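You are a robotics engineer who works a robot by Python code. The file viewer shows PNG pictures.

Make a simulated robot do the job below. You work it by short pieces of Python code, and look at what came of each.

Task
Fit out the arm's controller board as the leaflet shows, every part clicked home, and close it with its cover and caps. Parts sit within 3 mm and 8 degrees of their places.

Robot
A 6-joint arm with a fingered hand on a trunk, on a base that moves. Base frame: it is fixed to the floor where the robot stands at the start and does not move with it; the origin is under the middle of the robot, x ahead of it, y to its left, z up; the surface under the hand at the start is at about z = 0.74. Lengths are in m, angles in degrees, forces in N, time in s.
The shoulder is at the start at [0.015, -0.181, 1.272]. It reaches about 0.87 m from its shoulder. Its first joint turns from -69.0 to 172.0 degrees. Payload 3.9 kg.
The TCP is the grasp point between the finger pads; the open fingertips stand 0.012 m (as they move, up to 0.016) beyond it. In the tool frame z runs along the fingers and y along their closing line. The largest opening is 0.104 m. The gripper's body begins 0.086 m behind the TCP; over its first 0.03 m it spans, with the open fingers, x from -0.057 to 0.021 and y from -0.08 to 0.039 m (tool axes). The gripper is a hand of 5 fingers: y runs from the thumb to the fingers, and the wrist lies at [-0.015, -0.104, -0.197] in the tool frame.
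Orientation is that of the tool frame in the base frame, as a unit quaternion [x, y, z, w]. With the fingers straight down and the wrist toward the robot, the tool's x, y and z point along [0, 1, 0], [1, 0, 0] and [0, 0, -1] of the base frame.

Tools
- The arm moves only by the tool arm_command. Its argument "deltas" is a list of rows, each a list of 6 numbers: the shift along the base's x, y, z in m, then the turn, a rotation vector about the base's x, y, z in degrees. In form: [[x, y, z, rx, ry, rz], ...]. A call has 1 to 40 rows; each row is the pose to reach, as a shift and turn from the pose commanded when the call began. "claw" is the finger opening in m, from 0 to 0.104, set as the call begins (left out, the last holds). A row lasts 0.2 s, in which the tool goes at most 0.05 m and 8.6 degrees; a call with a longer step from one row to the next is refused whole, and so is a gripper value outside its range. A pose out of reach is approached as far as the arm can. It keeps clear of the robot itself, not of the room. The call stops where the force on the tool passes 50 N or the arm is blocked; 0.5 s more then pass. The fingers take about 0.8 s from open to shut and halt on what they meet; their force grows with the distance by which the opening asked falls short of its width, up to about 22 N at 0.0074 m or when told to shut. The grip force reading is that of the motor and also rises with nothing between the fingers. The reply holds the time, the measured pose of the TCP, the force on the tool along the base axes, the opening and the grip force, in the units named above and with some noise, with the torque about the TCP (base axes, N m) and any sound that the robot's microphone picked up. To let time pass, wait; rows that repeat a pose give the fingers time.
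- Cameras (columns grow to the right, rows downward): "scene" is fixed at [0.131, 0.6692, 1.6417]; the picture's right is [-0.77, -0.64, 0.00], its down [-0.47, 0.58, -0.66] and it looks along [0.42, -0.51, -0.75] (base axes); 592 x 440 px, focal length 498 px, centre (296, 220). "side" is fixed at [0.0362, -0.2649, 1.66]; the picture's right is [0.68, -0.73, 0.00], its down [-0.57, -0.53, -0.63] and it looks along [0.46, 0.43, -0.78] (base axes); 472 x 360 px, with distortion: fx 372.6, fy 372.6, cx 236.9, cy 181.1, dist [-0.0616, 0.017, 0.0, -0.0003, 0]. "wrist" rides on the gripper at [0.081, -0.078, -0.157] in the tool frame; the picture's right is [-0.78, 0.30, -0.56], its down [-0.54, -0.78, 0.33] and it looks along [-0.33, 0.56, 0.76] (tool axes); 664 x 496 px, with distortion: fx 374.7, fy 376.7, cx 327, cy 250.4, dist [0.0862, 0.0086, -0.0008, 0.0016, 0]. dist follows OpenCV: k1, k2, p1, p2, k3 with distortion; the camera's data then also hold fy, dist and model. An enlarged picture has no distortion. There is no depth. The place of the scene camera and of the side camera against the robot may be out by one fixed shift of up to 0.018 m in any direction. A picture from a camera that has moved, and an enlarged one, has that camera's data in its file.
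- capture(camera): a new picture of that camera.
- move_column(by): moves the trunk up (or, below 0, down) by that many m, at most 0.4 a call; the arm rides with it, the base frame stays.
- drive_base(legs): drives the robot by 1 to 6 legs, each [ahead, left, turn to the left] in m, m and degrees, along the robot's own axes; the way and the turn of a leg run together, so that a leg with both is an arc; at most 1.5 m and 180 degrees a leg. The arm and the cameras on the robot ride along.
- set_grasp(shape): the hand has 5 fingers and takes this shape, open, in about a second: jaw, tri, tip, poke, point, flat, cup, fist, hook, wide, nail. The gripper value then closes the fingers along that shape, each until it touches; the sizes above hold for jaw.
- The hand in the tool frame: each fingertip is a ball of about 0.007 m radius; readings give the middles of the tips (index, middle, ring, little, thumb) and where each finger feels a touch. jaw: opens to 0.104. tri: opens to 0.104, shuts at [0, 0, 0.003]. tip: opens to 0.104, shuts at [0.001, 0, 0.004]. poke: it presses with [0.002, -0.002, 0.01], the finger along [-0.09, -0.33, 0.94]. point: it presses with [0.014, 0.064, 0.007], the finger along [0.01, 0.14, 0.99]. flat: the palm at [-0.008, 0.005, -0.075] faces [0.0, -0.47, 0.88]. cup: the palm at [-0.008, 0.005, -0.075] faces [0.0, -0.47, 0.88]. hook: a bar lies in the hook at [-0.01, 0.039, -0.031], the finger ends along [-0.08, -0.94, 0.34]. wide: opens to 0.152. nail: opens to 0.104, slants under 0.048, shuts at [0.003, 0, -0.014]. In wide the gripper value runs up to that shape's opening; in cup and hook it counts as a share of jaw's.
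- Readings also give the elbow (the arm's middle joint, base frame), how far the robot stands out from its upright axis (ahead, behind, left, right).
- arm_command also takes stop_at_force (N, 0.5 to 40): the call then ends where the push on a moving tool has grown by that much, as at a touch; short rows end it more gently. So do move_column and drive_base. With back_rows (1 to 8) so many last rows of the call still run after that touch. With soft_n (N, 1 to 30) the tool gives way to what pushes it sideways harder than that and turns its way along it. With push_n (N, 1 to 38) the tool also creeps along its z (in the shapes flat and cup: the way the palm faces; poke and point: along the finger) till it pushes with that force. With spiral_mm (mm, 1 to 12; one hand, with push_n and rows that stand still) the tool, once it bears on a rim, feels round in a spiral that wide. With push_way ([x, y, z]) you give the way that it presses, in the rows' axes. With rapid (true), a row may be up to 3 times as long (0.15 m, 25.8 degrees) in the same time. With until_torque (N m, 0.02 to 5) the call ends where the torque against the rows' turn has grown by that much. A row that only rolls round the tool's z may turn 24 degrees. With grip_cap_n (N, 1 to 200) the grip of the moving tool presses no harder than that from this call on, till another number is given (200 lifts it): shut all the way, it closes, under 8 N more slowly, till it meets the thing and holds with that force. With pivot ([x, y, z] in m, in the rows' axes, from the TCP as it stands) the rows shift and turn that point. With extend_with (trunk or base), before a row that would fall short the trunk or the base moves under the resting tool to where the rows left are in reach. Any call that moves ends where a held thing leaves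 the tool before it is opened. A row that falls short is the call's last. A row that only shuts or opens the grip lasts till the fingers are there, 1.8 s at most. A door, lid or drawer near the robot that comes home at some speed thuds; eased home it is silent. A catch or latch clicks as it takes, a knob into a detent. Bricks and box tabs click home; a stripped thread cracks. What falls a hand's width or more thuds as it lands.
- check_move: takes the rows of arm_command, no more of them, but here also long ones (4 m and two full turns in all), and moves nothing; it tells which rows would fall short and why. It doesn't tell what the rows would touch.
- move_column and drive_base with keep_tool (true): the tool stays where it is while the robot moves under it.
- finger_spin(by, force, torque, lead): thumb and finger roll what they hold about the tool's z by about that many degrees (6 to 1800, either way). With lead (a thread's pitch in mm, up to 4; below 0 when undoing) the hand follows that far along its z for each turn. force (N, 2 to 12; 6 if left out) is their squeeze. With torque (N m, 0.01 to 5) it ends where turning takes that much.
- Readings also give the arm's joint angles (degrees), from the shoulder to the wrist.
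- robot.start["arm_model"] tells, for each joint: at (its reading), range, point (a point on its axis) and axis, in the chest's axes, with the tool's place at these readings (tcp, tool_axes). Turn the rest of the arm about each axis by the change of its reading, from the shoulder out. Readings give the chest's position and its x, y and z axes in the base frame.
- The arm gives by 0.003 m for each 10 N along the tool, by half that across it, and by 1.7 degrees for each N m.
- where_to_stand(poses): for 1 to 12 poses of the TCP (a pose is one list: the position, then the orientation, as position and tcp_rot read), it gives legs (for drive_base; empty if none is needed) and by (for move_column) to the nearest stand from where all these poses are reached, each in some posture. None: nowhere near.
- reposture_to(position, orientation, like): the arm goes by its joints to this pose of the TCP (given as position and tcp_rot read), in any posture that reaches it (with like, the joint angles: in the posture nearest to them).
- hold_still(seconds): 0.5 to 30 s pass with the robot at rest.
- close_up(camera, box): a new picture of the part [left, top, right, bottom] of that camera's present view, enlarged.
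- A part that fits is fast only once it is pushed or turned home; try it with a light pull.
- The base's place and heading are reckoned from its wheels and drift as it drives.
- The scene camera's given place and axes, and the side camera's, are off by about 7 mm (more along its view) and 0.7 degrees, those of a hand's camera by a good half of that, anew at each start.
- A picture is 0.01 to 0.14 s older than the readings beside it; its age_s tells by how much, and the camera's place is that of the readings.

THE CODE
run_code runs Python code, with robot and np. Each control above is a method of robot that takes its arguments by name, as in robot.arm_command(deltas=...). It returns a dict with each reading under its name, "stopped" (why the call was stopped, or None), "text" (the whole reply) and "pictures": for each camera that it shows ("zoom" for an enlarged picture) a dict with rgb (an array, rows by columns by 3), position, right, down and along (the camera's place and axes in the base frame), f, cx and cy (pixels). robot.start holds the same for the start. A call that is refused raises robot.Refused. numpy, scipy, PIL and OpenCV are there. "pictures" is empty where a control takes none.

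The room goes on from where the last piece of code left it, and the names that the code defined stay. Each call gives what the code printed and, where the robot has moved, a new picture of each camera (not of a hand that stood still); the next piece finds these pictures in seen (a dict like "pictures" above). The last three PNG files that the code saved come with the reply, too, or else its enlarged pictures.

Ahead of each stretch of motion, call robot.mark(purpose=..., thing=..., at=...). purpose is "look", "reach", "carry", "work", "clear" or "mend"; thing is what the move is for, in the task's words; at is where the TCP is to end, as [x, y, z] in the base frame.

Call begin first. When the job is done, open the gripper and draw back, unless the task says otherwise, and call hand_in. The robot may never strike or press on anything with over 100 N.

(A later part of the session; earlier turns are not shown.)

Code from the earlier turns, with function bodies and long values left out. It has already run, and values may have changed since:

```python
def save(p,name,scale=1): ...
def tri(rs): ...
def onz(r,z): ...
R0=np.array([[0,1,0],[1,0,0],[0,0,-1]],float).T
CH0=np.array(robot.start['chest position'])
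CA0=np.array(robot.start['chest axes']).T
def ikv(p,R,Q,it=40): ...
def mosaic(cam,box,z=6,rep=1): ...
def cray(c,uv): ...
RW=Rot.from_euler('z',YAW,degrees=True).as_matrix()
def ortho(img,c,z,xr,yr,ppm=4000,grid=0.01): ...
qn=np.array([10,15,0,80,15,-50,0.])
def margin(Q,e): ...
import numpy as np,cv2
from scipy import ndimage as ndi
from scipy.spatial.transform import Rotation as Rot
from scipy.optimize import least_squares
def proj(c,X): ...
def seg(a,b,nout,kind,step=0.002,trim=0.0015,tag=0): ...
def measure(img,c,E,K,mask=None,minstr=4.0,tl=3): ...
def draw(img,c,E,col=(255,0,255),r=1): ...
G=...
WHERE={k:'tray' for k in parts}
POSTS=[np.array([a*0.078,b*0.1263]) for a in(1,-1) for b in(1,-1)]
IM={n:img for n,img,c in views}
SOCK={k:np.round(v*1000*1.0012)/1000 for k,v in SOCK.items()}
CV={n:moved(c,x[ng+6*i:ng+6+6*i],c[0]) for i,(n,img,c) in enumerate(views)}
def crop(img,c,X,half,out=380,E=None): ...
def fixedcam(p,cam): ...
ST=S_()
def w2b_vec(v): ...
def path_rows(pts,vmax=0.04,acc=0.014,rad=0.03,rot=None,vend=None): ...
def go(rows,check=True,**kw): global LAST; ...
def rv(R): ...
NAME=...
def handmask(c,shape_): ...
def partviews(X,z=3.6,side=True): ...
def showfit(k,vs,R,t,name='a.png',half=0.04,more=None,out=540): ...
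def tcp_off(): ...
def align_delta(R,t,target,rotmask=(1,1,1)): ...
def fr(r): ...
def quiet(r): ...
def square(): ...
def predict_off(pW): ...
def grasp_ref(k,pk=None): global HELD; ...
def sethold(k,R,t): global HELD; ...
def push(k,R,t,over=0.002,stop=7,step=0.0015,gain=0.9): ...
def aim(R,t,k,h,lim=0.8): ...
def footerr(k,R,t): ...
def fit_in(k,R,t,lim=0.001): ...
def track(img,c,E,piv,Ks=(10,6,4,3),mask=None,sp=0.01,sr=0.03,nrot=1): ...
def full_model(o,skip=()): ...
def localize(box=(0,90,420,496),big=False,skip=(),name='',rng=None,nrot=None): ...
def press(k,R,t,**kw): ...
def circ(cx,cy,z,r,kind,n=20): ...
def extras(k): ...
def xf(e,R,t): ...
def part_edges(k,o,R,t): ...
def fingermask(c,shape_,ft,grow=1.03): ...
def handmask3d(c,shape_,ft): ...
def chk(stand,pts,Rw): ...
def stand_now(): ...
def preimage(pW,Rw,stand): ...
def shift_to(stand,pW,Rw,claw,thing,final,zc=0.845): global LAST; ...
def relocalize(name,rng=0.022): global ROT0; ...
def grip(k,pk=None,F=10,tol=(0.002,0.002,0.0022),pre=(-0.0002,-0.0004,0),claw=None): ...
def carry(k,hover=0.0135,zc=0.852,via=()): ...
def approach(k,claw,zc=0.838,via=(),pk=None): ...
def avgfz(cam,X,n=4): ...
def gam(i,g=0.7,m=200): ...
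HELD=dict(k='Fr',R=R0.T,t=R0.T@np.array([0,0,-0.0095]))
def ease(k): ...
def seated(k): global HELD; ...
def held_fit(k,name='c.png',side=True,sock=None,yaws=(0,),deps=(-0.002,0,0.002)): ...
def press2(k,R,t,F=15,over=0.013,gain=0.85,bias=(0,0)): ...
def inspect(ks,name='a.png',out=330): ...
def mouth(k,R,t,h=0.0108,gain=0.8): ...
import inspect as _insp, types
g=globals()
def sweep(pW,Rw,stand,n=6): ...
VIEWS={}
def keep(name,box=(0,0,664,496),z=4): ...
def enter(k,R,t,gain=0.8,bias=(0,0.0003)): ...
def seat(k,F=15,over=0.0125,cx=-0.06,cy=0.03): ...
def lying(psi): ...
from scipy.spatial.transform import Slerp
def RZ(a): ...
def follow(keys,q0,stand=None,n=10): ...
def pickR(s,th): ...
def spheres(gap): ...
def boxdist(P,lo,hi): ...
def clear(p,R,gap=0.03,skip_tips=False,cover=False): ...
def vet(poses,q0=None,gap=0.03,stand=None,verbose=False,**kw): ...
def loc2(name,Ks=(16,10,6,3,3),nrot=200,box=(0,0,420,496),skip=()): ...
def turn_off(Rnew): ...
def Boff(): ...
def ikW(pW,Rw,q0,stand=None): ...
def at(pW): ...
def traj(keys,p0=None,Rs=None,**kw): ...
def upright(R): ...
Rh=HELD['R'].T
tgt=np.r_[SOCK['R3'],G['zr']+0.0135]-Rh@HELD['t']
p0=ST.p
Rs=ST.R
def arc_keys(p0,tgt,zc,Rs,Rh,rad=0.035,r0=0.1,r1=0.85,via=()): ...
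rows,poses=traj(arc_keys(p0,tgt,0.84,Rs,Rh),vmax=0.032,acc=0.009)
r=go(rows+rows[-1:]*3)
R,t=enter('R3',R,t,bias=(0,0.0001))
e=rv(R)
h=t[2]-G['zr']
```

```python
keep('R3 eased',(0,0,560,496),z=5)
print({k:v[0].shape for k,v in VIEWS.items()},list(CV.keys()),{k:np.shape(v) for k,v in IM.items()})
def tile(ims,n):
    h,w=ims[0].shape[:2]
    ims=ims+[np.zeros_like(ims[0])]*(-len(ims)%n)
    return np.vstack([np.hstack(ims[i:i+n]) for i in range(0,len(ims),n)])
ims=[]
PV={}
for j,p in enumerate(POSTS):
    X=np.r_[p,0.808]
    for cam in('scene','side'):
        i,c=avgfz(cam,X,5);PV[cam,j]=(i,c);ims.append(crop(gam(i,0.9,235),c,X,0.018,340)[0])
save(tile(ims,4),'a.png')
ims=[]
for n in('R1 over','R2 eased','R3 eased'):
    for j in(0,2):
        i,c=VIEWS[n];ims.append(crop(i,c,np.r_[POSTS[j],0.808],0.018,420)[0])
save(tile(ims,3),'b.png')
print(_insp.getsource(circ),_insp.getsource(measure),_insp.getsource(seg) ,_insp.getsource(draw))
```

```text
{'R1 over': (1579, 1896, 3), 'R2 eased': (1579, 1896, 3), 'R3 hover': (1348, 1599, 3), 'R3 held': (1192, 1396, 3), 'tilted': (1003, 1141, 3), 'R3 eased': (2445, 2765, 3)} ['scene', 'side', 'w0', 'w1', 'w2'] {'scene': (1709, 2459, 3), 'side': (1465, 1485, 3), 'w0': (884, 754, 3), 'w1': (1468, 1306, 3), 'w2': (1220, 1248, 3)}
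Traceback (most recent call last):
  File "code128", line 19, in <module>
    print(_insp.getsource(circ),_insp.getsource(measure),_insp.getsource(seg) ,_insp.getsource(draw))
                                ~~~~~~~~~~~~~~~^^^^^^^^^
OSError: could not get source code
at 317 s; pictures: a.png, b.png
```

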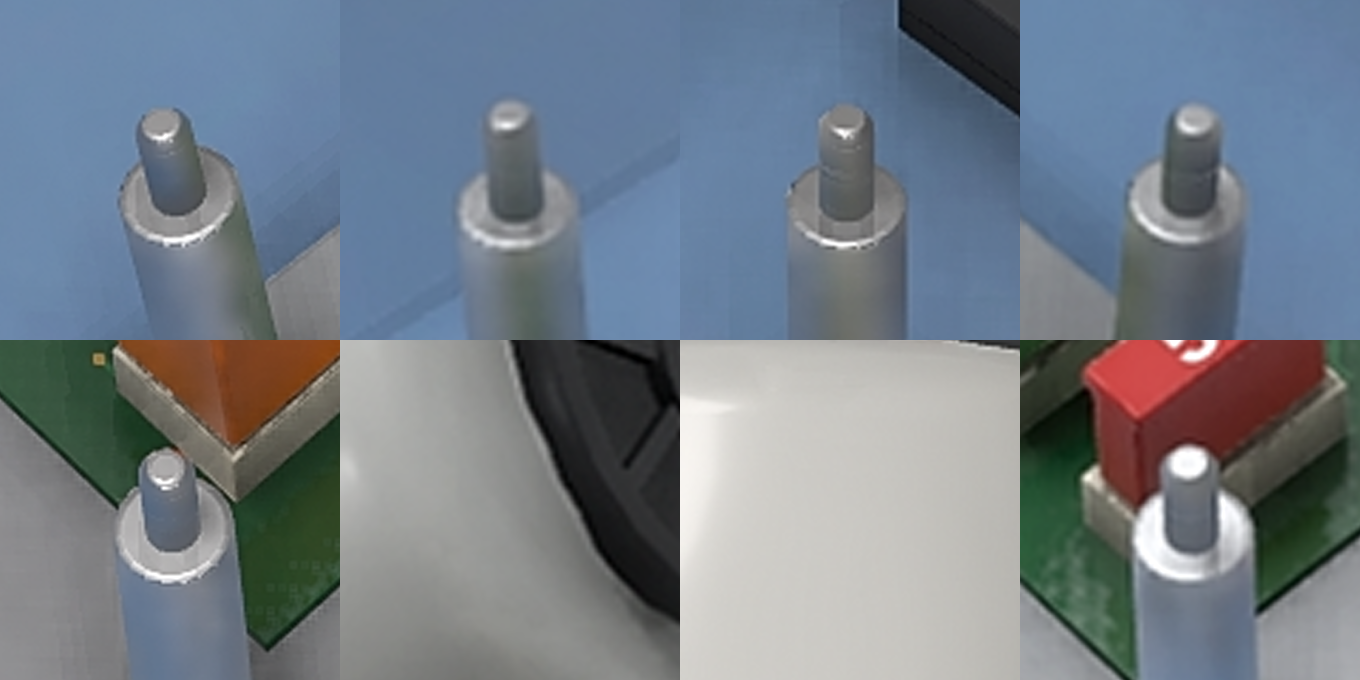

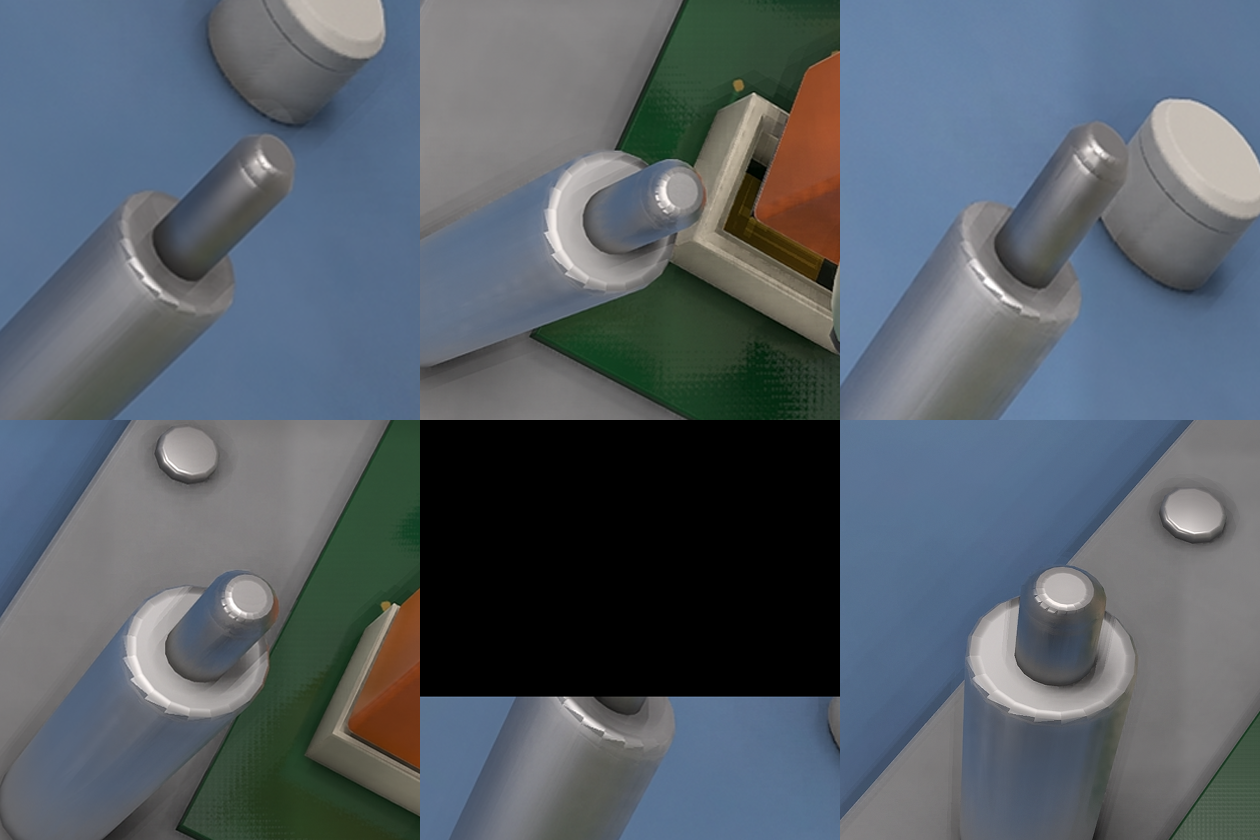

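```python
def cc(view,X,half,out):
    i,c=view;return crop(i,c,X,half,out)[1]
obs={0:[(PV['scene',0],340,(161,123),(179,196)),(PV['side',0],340,(170,113),(178,208)),(VIEWS['R1 over'],420,(270,160),(177,253)),(VIEWS['R2 eased'],420,(261,145),(180,260))],
     1:[(PV['scene',1],340,(166,120),(167,203)),(PV['side',1],340,(173,118),(167,200))],
     2:[(PV['scene',2],340,(165,126),(175,190)),(VIEWS['R1 over'],420,(259,188),(192,222)),(VIEWS['R2 eased'],420,(249,176),(196,232)),(VIEWS['R3 eased'],420,(223,169),(212,237))]}
for j,o in obs.items():
    for m in(2,3):
        X,e=tri([cray(cc(v[0],np.r_[POSTS[j],0.808],0.018,v[1]),v[m]) for v in o]);print(j,(X*1000).round(2),(np.array(e)*1000).round(2))
c=cc(PV['side',3],np.r_[POSTS[3],0.808],0.018,340);print(onz(cray(c,(169,120)),0.8168),onz(cray(c,(174,196)),0.8028))
HOLES=np.array([(268.4,337.6),(266.8,181.1),(15,339.3),(13.8,183)])/1000
CAPS=np.array([(343,250),(327,182),(210,107),(209,-412)])/1000
ims=[];HV={};CPV={}
for cam in('scene','side'):
    for j,p in enumerate(HOLES):
        X=np.r_[p,0.746];HV[cam,j]=avgfz(cam,X,5);ims.append(crop(gam(HV[cam,j][0],0.9,200),HV[cam,j][1],X,0.016,320)[0])
for cam in('scene','side'):
    for j,p in enumerate(CAPS):
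        X=np.r_[p,0.750];CPV[cam,j]=avgfz(cam,X,5);ims.append(crop(gam(CPV[cam,j][0],0.9,235),CPV[cam,j][1],X,0.018,320)[0])
save(tile(ims,4),'a.png')
ims=[]
for n,X in(('R1 over',np.r_[HOLES[3],0.746]),('R2 eased',np.r_[HOLES[3],0.746]),('R3 eased',np.r_[HOLES[3],0.746])):
    ims.append(crop(*VIEWS[n],X,0.016,420)[0])
X=np.array([0.141,0.260,0.757])
for cam in('scene','side'):
    HV[cam,'h']=avgfz(cam,X,5);ims.append(crop(gam(HV[cam,'h'][0],0.9,200),HV[cam,'h'][1],X,0.045,420)[0])
ims.append(crop(IM['w1'],CV['w1'],X,0.045,420)[0])
save(tile(ims,3),'b.png')
```

```text
0 [ 78.36 125.92 815.61] [0.31 0.6  0.46 0.37]
0 [ 78.22 125.82 802.46] [0.14 0.07 0.16 0.06]
1 [  78.17 -125.87  816.28] [0.02 0.02]
1 [  78.24 -126.12  802.54] [0.06 0.06]
2 [-77.59 125.84 816.19] [0.23 0.1  0.11 0.24]
2 [-77.91 125.83 802.87] [0.07 0.17 0.08 0.05]
[-0.0776 -0.126   0.8168] [-0.0777 -0.1264  0.8028]
at 317 s; pictures: a.png, b.png
```

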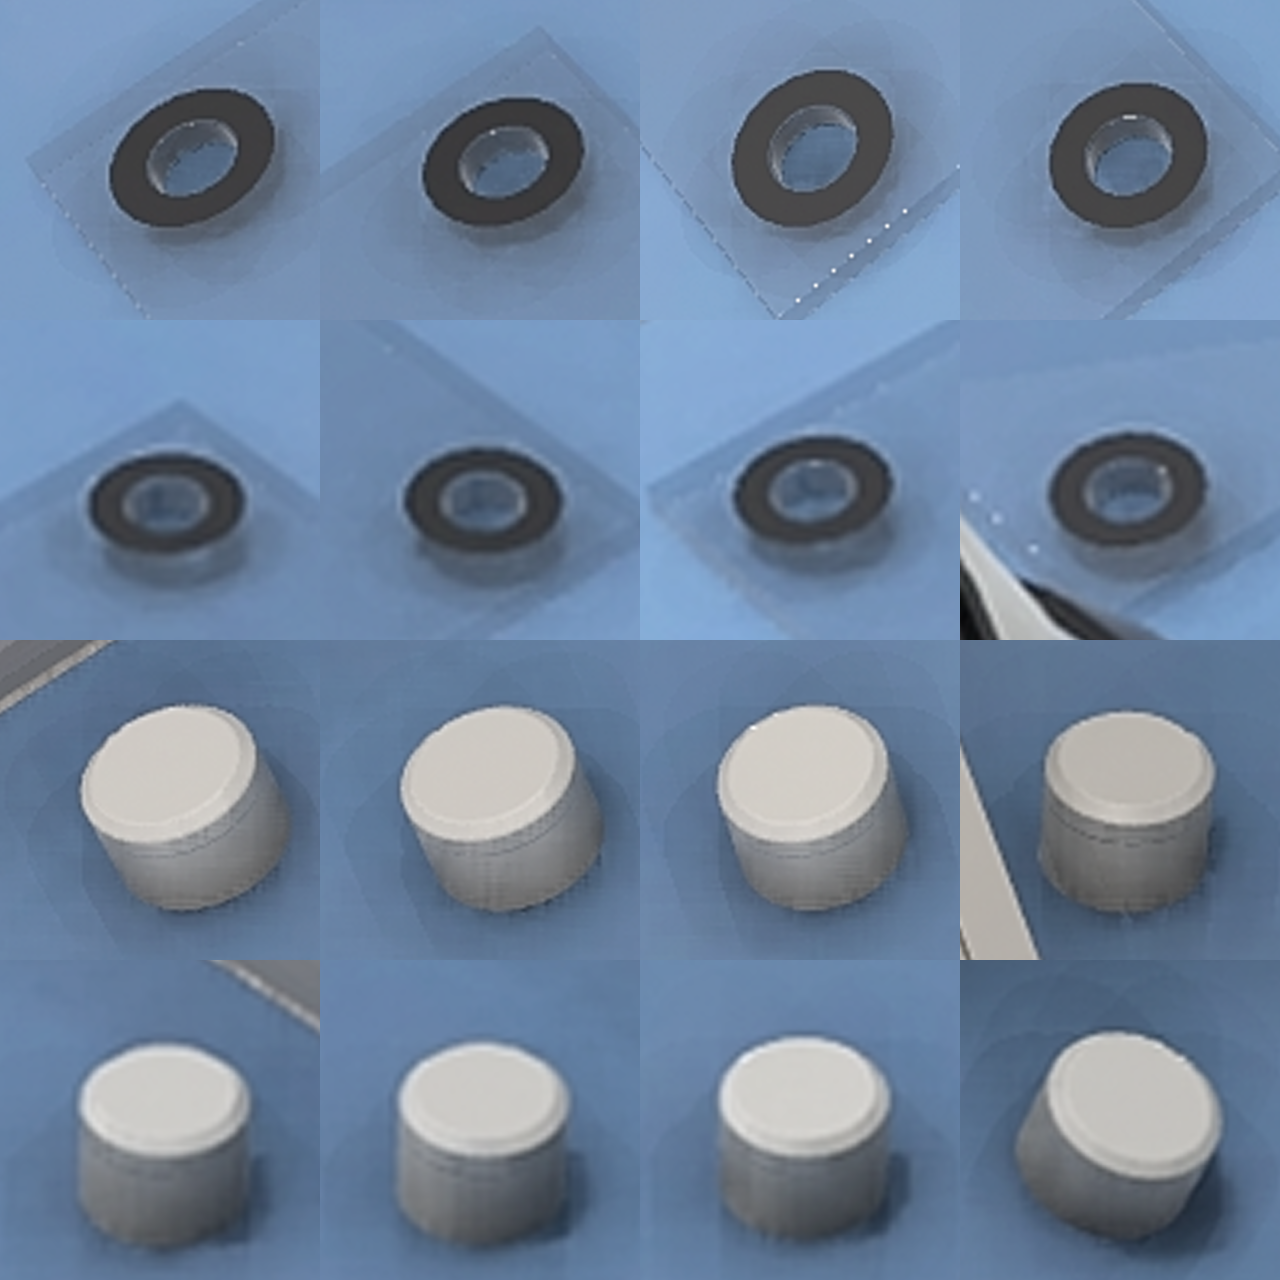

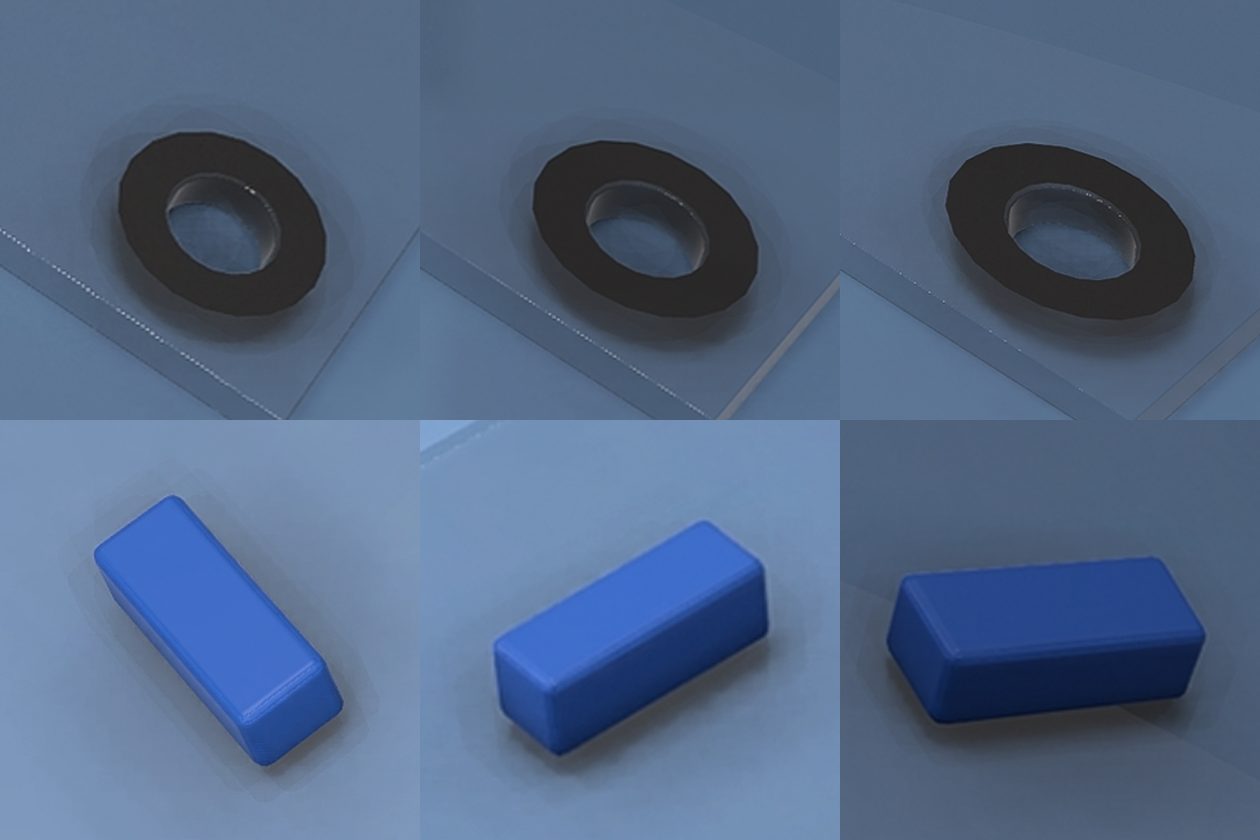

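```python
POSTS=[np.array(p) for p in((0.078,0.126),(0.078,-0.126),(-0.078,0.126),(-0.078,-0.126))]
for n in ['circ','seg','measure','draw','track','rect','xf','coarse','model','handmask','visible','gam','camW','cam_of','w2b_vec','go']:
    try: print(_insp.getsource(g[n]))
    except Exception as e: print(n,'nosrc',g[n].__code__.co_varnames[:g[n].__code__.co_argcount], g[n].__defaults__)
print(circ(0,0,0.1,0.008,1)[:3])
```

```text
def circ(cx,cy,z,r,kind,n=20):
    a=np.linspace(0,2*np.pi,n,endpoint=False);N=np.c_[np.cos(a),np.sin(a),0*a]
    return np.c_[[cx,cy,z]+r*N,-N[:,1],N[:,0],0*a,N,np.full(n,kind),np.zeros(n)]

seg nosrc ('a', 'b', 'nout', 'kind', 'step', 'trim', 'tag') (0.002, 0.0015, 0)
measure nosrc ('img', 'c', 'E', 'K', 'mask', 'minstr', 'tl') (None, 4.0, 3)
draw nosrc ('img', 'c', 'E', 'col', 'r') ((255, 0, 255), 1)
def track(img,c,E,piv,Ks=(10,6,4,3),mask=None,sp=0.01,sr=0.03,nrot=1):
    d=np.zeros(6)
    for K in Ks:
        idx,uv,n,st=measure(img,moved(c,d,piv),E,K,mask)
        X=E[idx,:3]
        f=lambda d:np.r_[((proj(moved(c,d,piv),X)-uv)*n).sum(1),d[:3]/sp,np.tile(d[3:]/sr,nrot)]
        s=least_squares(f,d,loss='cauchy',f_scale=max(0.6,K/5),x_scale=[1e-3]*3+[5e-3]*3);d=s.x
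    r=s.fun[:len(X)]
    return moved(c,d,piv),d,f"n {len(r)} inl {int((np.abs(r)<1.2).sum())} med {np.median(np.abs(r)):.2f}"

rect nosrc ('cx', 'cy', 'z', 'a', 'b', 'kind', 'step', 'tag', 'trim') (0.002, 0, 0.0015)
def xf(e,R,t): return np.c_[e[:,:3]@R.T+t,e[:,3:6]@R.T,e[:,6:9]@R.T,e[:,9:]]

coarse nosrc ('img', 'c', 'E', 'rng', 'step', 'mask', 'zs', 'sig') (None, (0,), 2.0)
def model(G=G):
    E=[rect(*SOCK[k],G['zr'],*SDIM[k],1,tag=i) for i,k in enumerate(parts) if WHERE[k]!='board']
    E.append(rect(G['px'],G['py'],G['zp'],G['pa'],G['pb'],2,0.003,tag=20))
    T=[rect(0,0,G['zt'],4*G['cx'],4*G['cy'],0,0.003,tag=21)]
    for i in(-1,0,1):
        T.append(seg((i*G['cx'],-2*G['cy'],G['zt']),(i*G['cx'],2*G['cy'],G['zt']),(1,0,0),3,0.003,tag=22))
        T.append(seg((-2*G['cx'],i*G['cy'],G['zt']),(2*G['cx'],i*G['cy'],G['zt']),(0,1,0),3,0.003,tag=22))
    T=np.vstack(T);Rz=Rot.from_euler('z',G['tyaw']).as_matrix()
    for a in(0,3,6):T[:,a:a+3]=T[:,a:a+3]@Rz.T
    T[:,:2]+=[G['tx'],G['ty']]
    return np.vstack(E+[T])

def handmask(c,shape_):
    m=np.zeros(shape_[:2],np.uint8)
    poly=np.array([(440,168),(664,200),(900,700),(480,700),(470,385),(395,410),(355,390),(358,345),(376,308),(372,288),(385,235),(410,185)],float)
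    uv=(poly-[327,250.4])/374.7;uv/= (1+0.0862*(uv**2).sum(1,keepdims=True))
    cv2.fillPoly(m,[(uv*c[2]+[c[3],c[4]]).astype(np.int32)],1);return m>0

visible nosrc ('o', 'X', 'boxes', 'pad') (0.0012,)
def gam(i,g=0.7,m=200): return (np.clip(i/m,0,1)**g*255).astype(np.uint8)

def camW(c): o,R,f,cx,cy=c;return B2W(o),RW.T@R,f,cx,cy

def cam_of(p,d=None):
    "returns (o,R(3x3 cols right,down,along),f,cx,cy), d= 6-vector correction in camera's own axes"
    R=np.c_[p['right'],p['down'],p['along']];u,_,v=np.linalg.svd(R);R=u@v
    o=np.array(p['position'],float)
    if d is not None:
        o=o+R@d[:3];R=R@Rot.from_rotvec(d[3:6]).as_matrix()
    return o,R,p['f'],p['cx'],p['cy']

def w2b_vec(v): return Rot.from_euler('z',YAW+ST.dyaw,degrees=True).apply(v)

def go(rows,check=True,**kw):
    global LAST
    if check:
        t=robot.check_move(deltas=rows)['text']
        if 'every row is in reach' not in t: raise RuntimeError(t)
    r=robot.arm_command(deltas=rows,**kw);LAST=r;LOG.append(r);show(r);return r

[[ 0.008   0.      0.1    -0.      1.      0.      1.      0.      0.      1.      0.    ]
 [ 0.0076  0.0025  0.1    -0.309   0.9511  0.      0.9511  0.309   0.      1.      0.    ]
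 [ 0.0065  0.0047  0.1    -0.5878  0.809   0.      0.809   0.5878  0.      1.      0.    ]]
at 317 s; pictures: none, as the robot has not moved
```

```python
def edges(img,c,X,T,N,K,pol=0,mask=None,tl=1.5,minstr=3,sig=1.0):
    "X points, T tangents, N outward dirs (3D); pol +1: brighter outside, -1: darker outside, 0: any colour step"
    uv=proj(c,X);t=proj(c,X+T*1e-4)-uv;t/=np.linalg.norm(t,axis=1,keepdims=True)+1e-12
    n=np.c_[-t[:,1],t[:,0]];n*=np.sign(((proj(c,X+N*1e-4)-uv)*n).sum(1)+1e-12)[:,None]
    s=np.arange(-K-3,K+3.01,0.5);a=np.linspace(-tl,tl,5)
    P=(uv[:,None,None]+n[:,None,None]*s[None,:,None,None]+t[:,None,None]*a[None,None,:,None]-0.5).astype(np.float32)
    H,W=img.shape[:2];ok=(P[...,0].min((1,2))>1)&(P[...,1].min((1,2))>1)&(P[...,0].max((1,2))<W-2)&(P[...,1].max((1,2))<H-2)
    V=cv2.remap(img,P[...,0].reshape(len(X),-1),P[...,1].reshape(len(X),-1),cv2.INTER_LINEAR).astype(np.float32).reshape(len(X),len(s),len(a),3).mean(2)
    D=ndi.gaussian_filter1d(V,sig*2,axis=1,order=1)*2
    M=np.linalg.norm(D,axis=2)/1.732 if pol==0 else pol*D.mean(2)
    M=M[:,5:-5];s2=s[5:-5];Mw=M*np.exp(-0.3*(s2/K)**2);j=np.clip(Mw.argmax(1),1,len(s2)-2);i=np.arange(len(X))
    a_,b_,c_=M[i,j-1],M[i,j],M[i,j+1];d=s2[j]+0.5*np.clip(0.5*(a_-c_)/np.minimum(a_-2*b_+c_,-1e-6),-1,1)
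    ok&=(b_>minstr)&(b_>=a_)&(b_>=c_)
    if mask is not None: ok&=~mask[np.clip(uv[:,1].astype(int),0,H-1),np.clip(uv[:,0].astype(int),0,W-1)]
    return np.where(ok)[0],(uv+n*d[:,None])[ok],n[ok]
def fitm(fun,x0,vs,sig,Kmm=(3,2,1.2,0.8,0.6),pol=0,minstr=3):
    "fun(x,o,ref)->E rows (same rows for the same ref); vs list of (img,c[,mask])"
    x=np.array(x0,float);x0=x.copy();sig=np.array(sig,float)
    for K in Kmm:
        ms=[];ref=x.copy()
        for v in vs:
            img,c=v[:2];E=fun(x,c[0],ref);sc=c[2]/np.linalg.norm(c[0]-E[:,:3].mean(0))/1000
            idx,uv,n=edges(img,c,E[:,:3],E[:,3:6],E[:,6:9],max(2.0,K*sc),pol,v[2] if len(v)>2 else None,max(1.0,0.25*sc),minstr,max(1.0,0.12*sc))
            ms.append((c,idx,uv,n,max(1.0,0.2*sc)))
        f=lambda x:[((proj(c,fun(x,c[0],ref)[idx,:3])-uv)*n).sum(1)/s for c,idx,uv,n,s in ms]
        def ff(x): r=np.concatenate(f(x));return np.r_[np.sign(r)*np.sqrt(np.log1p((r/0.6)**2))*0.36,(x-x0)/sig*0.3]
        x=least_squares(ff,x,x_scale=np.minimum(sig,np.where(sig>0.02,0.01,0.001))).x
    return x,[(len(r),int((np.abs(r)<0.8).sum())) for r in f(x)]
HL=np.array([(0.078,0.126),(-0.078,0.126),(0.078,-0.126),(-0.078,-0.126)])
def ringsE(R,t,ro=0.008,n=24,H=HL): return xf(np.vstack([circ(a,b,0,ro,1,n) for a,b in H]),R,t)
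vs=[HV[cam,j] for cam in('scene','side') for j in range(4)]+[VIEWS[n] for n in('R1 over','R2 eased','R3 eased')]
fun=lambda x,o,ref:ringsE(RZ(np.degrees(x[3])),x[:3],x[4],H=HL*[x[5],x[6]])
xc,info=fitm(fun,[0.1405,0.2595,0.746,np.radians(-90.4),0.008,1,1],vs,[0.01,0.01,0.01,0.1,0.002,0.03,0.03],Kmm=(3,2,1.2,0.8),pol=1)
print((xc[:3]*1000).round(2),np.degrees(xc[3]),xc[4:],info)
save(tile([crop(*vs[k],ringsE(RZ(np.degrees(xc[3])),xc[:3],1e-5,1)[[0,2,1,3,0,2,1,3,3,3,3][k] if 0 else np.argmin(np.linalg.norm(ringsE(RZ(np.degrees(xc[3])),xc[:3],1e-5,1)[:,:2]-HOLES[min(k,3) if k>7 else k%4],axis=1)),:3],0.014,300,fun(xc,None,None))[0] for k in range(11)],4),'a.png')
def cylE(o,top,r,h,ch=0.0012,ref=None,n=28):
    "silhouette of an upright cylinder with a chamfered top"
    ref=top if ref is None else ref;v=o[:2]-ref[:2];az=np.arctan2(v[1],v[0]);out=[]
    a=az+np.linspace(-1.45,1.45,n//2);N=np.c_[np.cos(a),np.sin(a),0*a];T=np.c_[-N[:,1],N[:,0],0*a]
    out.append(np.c_[top+r*N-[0,0,ch],T,N])            # near edge of the top (under the chamfer)
    out.append(np.c_[top-(r-ch*0.55)*N-[0,0,ch*0.35],T,-N])  # far edge of the top
    out.append(np.c_[top+r*N-[0,0,h],T,N])
    for s in(1,-1):
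        b=az+s*np.arccos(r/np.linalg.norm(v));N1=np.array([np.cos(b),np.sin(b),0]);zz=np.linspace(0.2,0.9,6)[:,None]*[0,0,-h]
        out.append(np.c_[top+r*N1+zz,np.tile([0,0,1],(6,1)),np.tile(N1,(6,1))])
    E=np.vstack(out);return np.c_[E,np.ones(len(E)),np.zeros(len(E))]
ims=[];CAPX=[]
for j in range(4):
    vs=[CPV['scene',j],CPV['side',j]]+{2:[VIEWS['R1 over']],3:[VIEWS['R3 hover'],VIEWS['R3 held'],VIEWS['tilted']]}.get(j,[])
    fun=lambda x,o,ref:cylE(o,x[:3],x[3],x[4],ref=ref[:3])
    x,info=fitm(fun,np.r_[CAPS[j],0.756,0.0095,0.014],vs,[0.01,0.01,0.01,0.002,0.004],minstr=1.5);print(j,(x*1000).round(2),info);CAPX.append(x)
    ims+=[crop(*v,x[:3]-[0,0,0.006],0.018,300,fun(x,v[1][0],x))[0] for v in vs]
save(tile(ims,4),'b.png')
```

```text
[140.52 258.47 745.22] -90.5481223729 [0.0079 1.     0.9983] [(23, 23), (24, 24), (23, 23), (19, 19), (45, 45), (46, 46), (45, 45), (47, 47), (27, 27), (18, 6), (19, 4)]
0 [341.81 248.08 755.53   9.45  14.1 ] [(47, 42), (40, 38)]
1 [325.78 180.36 755.69   9.43  14.15] [(49, 45), (41, 38)]
2 [209.63 105.99 755.54   9.45  14.19] [(46, 41), (42, 39), (49, 47)]
3 [ 208.48 -412.65  755.68    9.47   14.21] [(46, 43), (46, 45), (52, 43), (50, 42), (44, 16)]
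at 317 s; pictures: a.png, b.png
```

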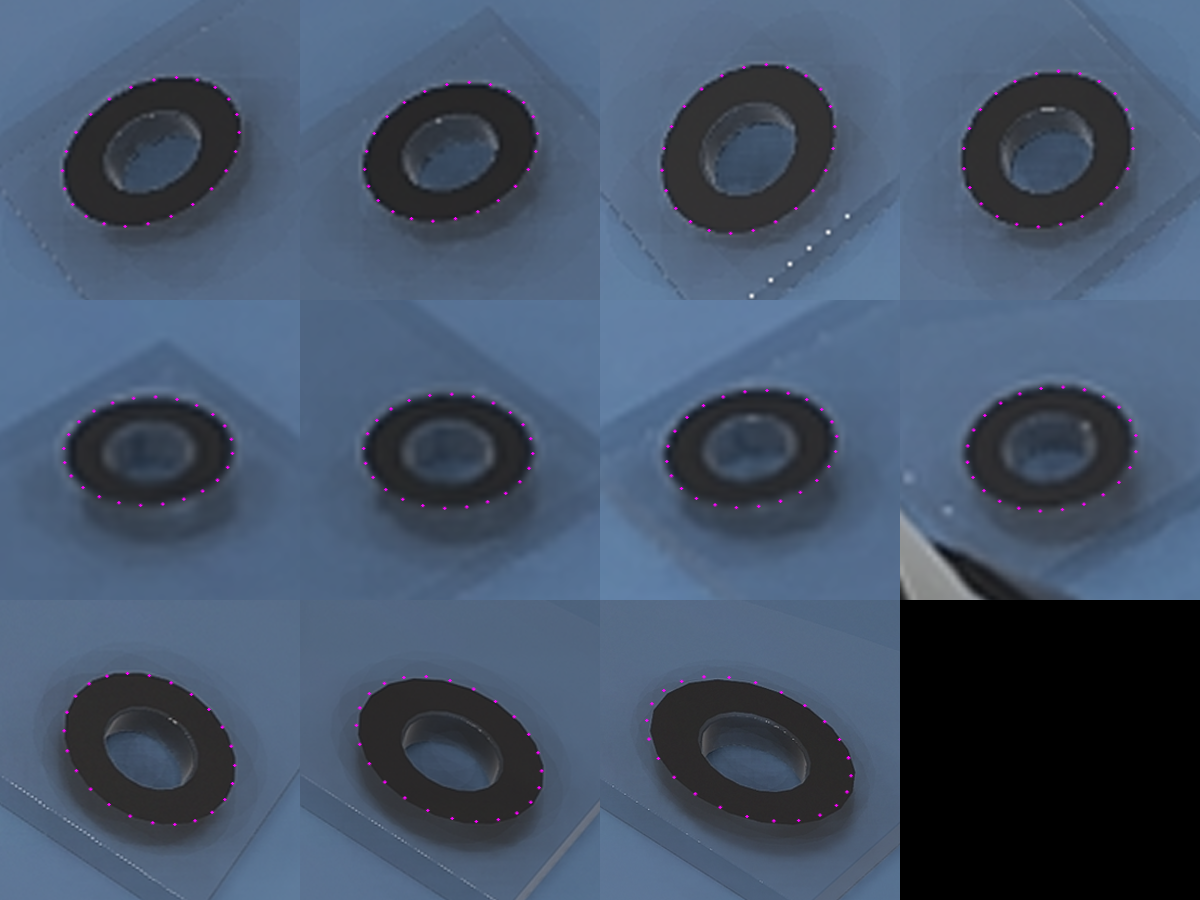

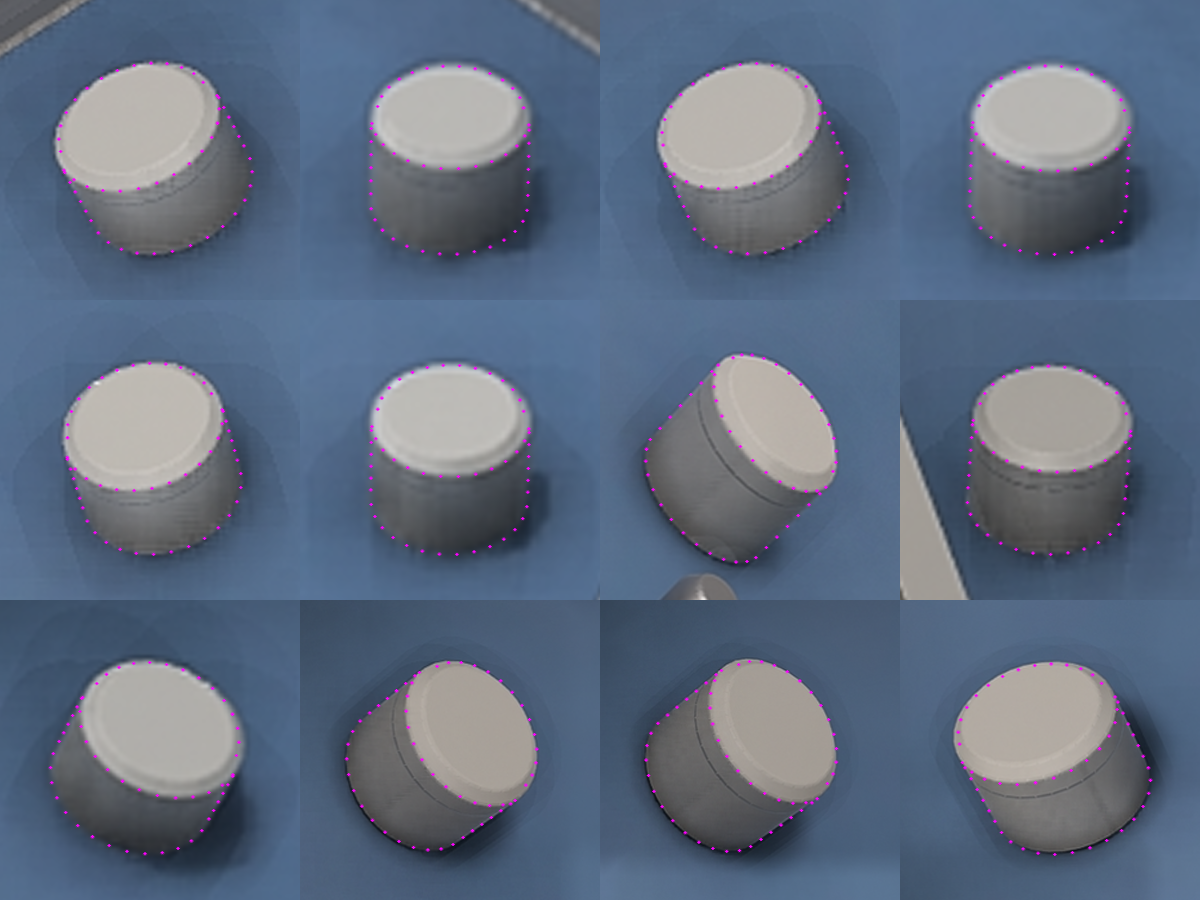

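```python
def bigview(cam,box,z):
    p=mosaic(cam,list(box),z=z);return p['rgb'],fixedcam(p,cam)
ims=[]
for cam,box in(('scene',(255,235,375,345)),('side',(125,130,235,230))):
    i,c=bigview(cam,box,6);i=i.copy();S=spheres(0.017);P=ST.p+S[:,:3]@ST.R.T
    for k,(X,r) in enumerate(zip(P,S[:,3])):
        u,v=proj(c,X);cv2.circle(i,(int(u),int(v)),int(r*c[2]/((X-c[0])@c[1][:,2])),(255,0,255),1);cv2.putText(i,str(k),(int(u),int(v)),0,0.4,(255,255,0),1)
    ims.append(cv2.resize(i,None,fx=700/i.shape[0],fy=700/i.shape[0]))
save(np.hstack(ims),'a.png')
FV={}
for cam,box in(('scene',(0,0,592,440)),('side',(0,0,472,360))): FV[cam]=bigview(cam,box,2)
a=ortho(*FV['scene'],0.0,(-1.1,0.7),(-0.8,1.8),400,0.1);b=ortho(*FV['side'],0.0,(-1.1,0.7),(-0.8,1.8),400,0.1)
save(np.vstack([a,b]),'b.png')
save(FV['scene'][0],'c.png')
```

```text
at 317 s; pictures: a.png, b.png, c.png
```

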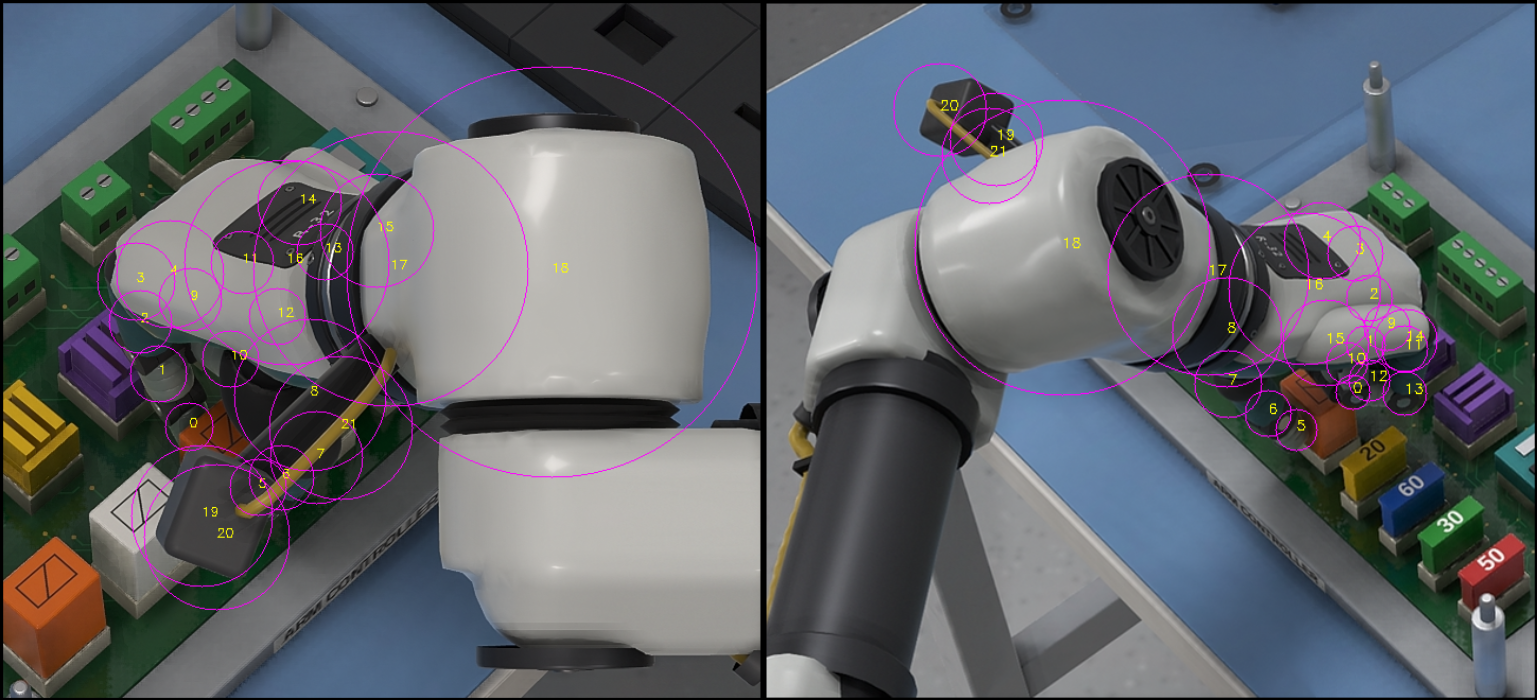

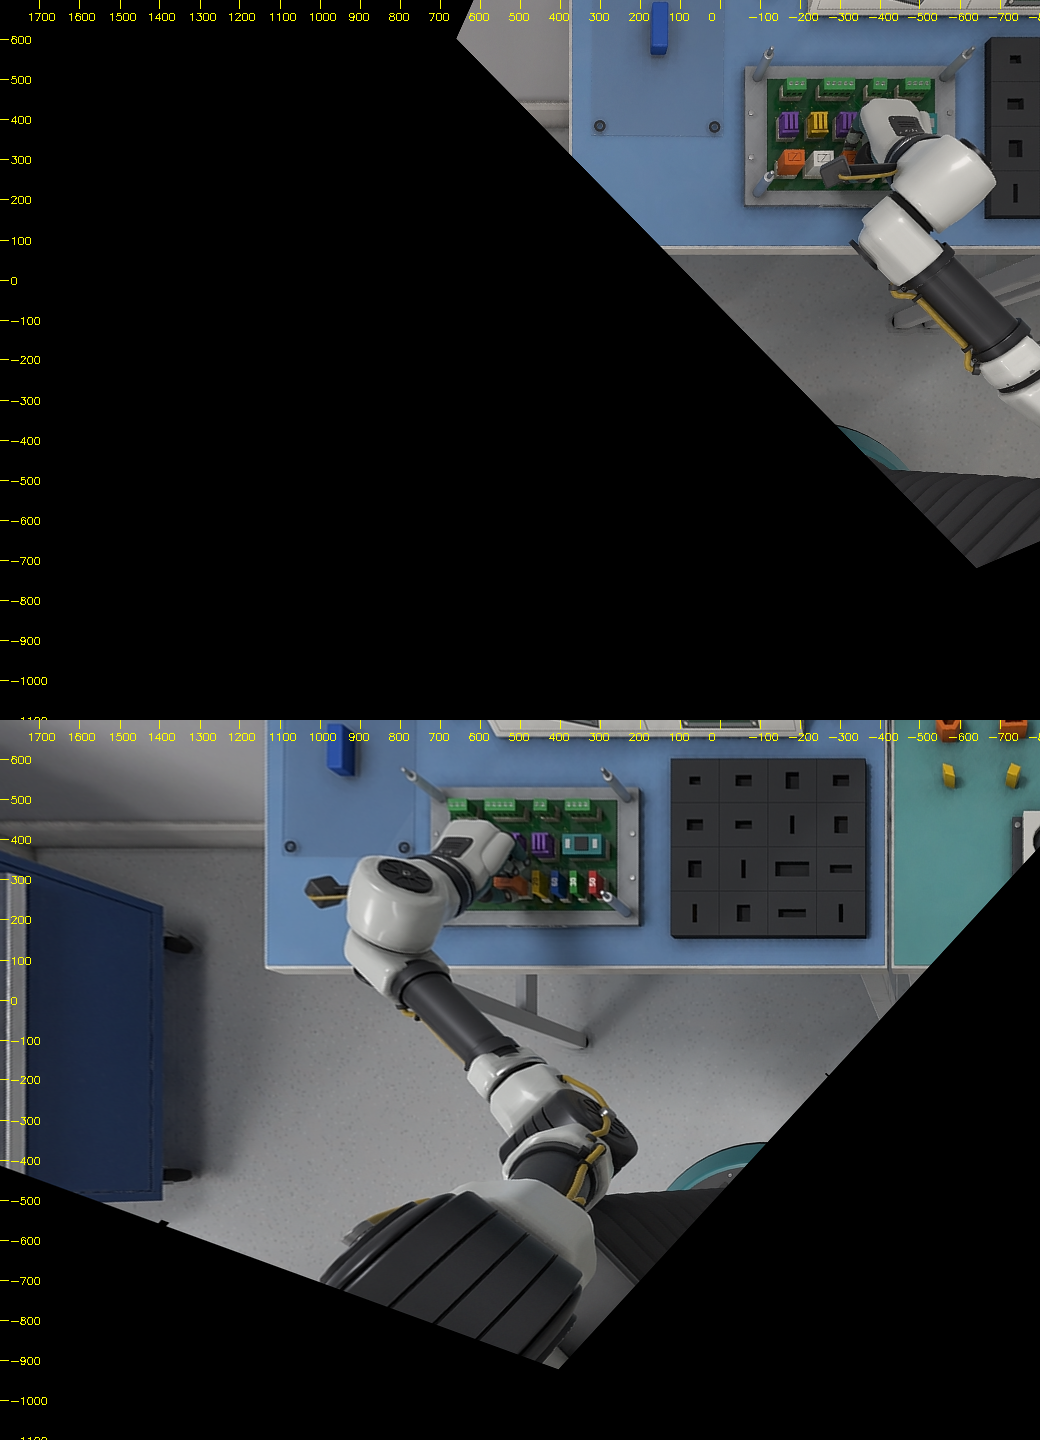

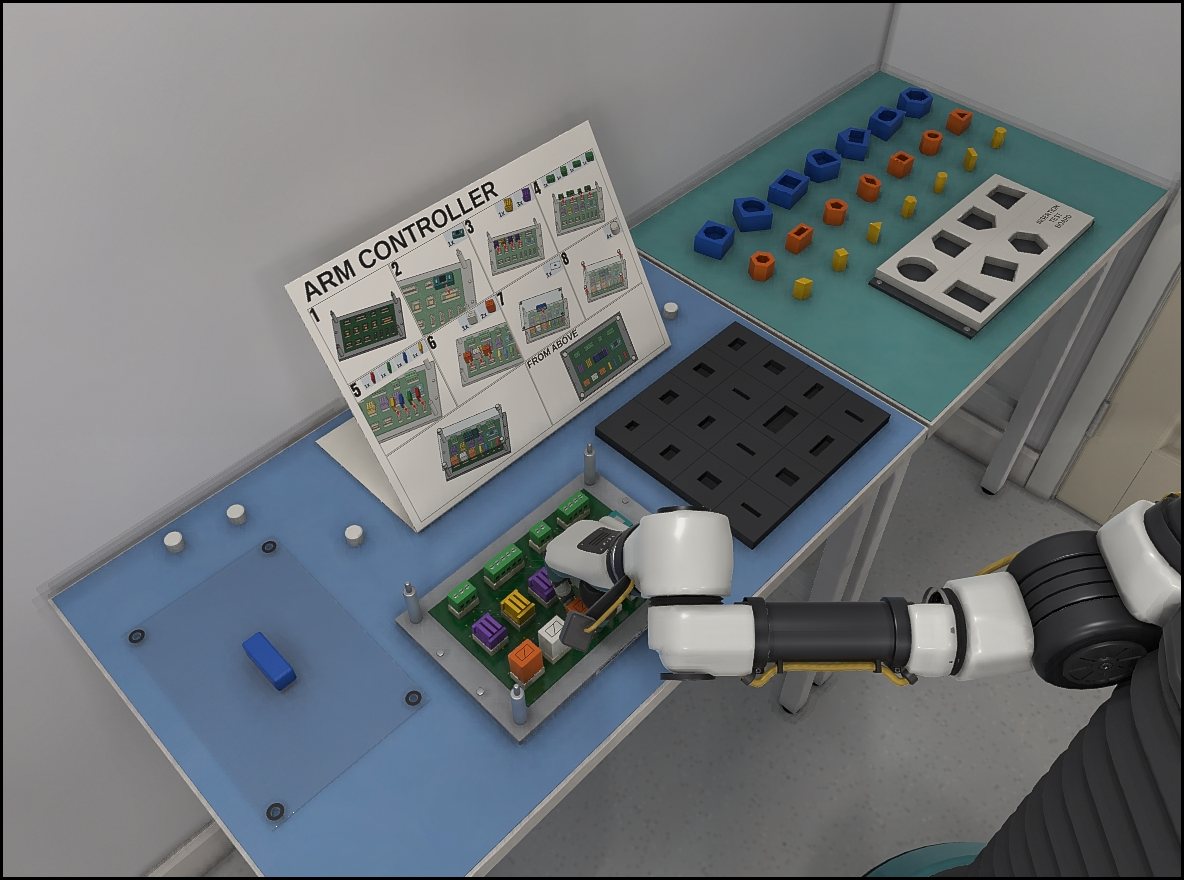

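```python
import time
def RYT(yaw,tau): return RZ(yaw)@R0@Rot.from_euler('y',tau,degrees=True).as_matrix()
print(RYT(0,30)[:,2])
gx=np.arange(-0.2,0.801,0.025);gy=np.arange(-0.9,0.501,0.025);YW=np.arange(-180,180,15);TAUS=(-30,-15,0,15,30)
GX,GY=np.meshgrid(gx,gy,indexing='ij')
def reach_table(z,tau,chest=None):
    c,Rc=(CH0,CA0) if chest is None else chest
    P=(np.c_[GX.ravel(),GY.ravel(),np.full(GX.size,z)]-c)@Rc
    r=np.linalg.norm(P-[0.039,-0.177,0],axis=1);sel=np.where((r<0.89)&(r>0.3))[0];P=P[sel]
    M=np.full((len(YW),GX.size),-50.);i0=list(YW).index(-15)
    Q0,e=ikv(P,Rc.T@RYT(-15,tau),np.tile(qn,(len(P),1)),it=30)
    for idxs in(range(i0,len(YW)),range(i0,-1,-1)):
        Q=Q0.copy()
        for i in idxs:
            Q,e=ikv(P,Rc.T@RYT(YW[i],tau),Q,it=8)
            M[i,sel]=np.where(Q[:,5]<0,margin(Q,e),-50)
    return M.reshape(len(YW),*GX.shape)
t0=time.time();RTAB={}
for tau in TAUS:
    for z in(0.755,0.835): RTAB[z,tau]=reach_table(z,tau)
print(time.time()-t0)
def viz(M): 
    a=np.clip(M.max(0),-10,30);im=cv2.applyColorMap(((a+10)*6.3).astype(np.uint8),cv2.COLORMAP_JET)[::-1,::-1,::-1]
    return cv2.resize(np.ascontiguousarray(im),None,fx=5,fy=5,interpolation=cv2.INTER_NEAREST)
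save(tile([viz(RTAB[z,tau]) for z in(0.755,0.835) for tau in TAUS],5),'a.png')
```

```text
[ 0.     0.5   -0.866]
60.6577205657959
at 317 s; pictures: a.png
```

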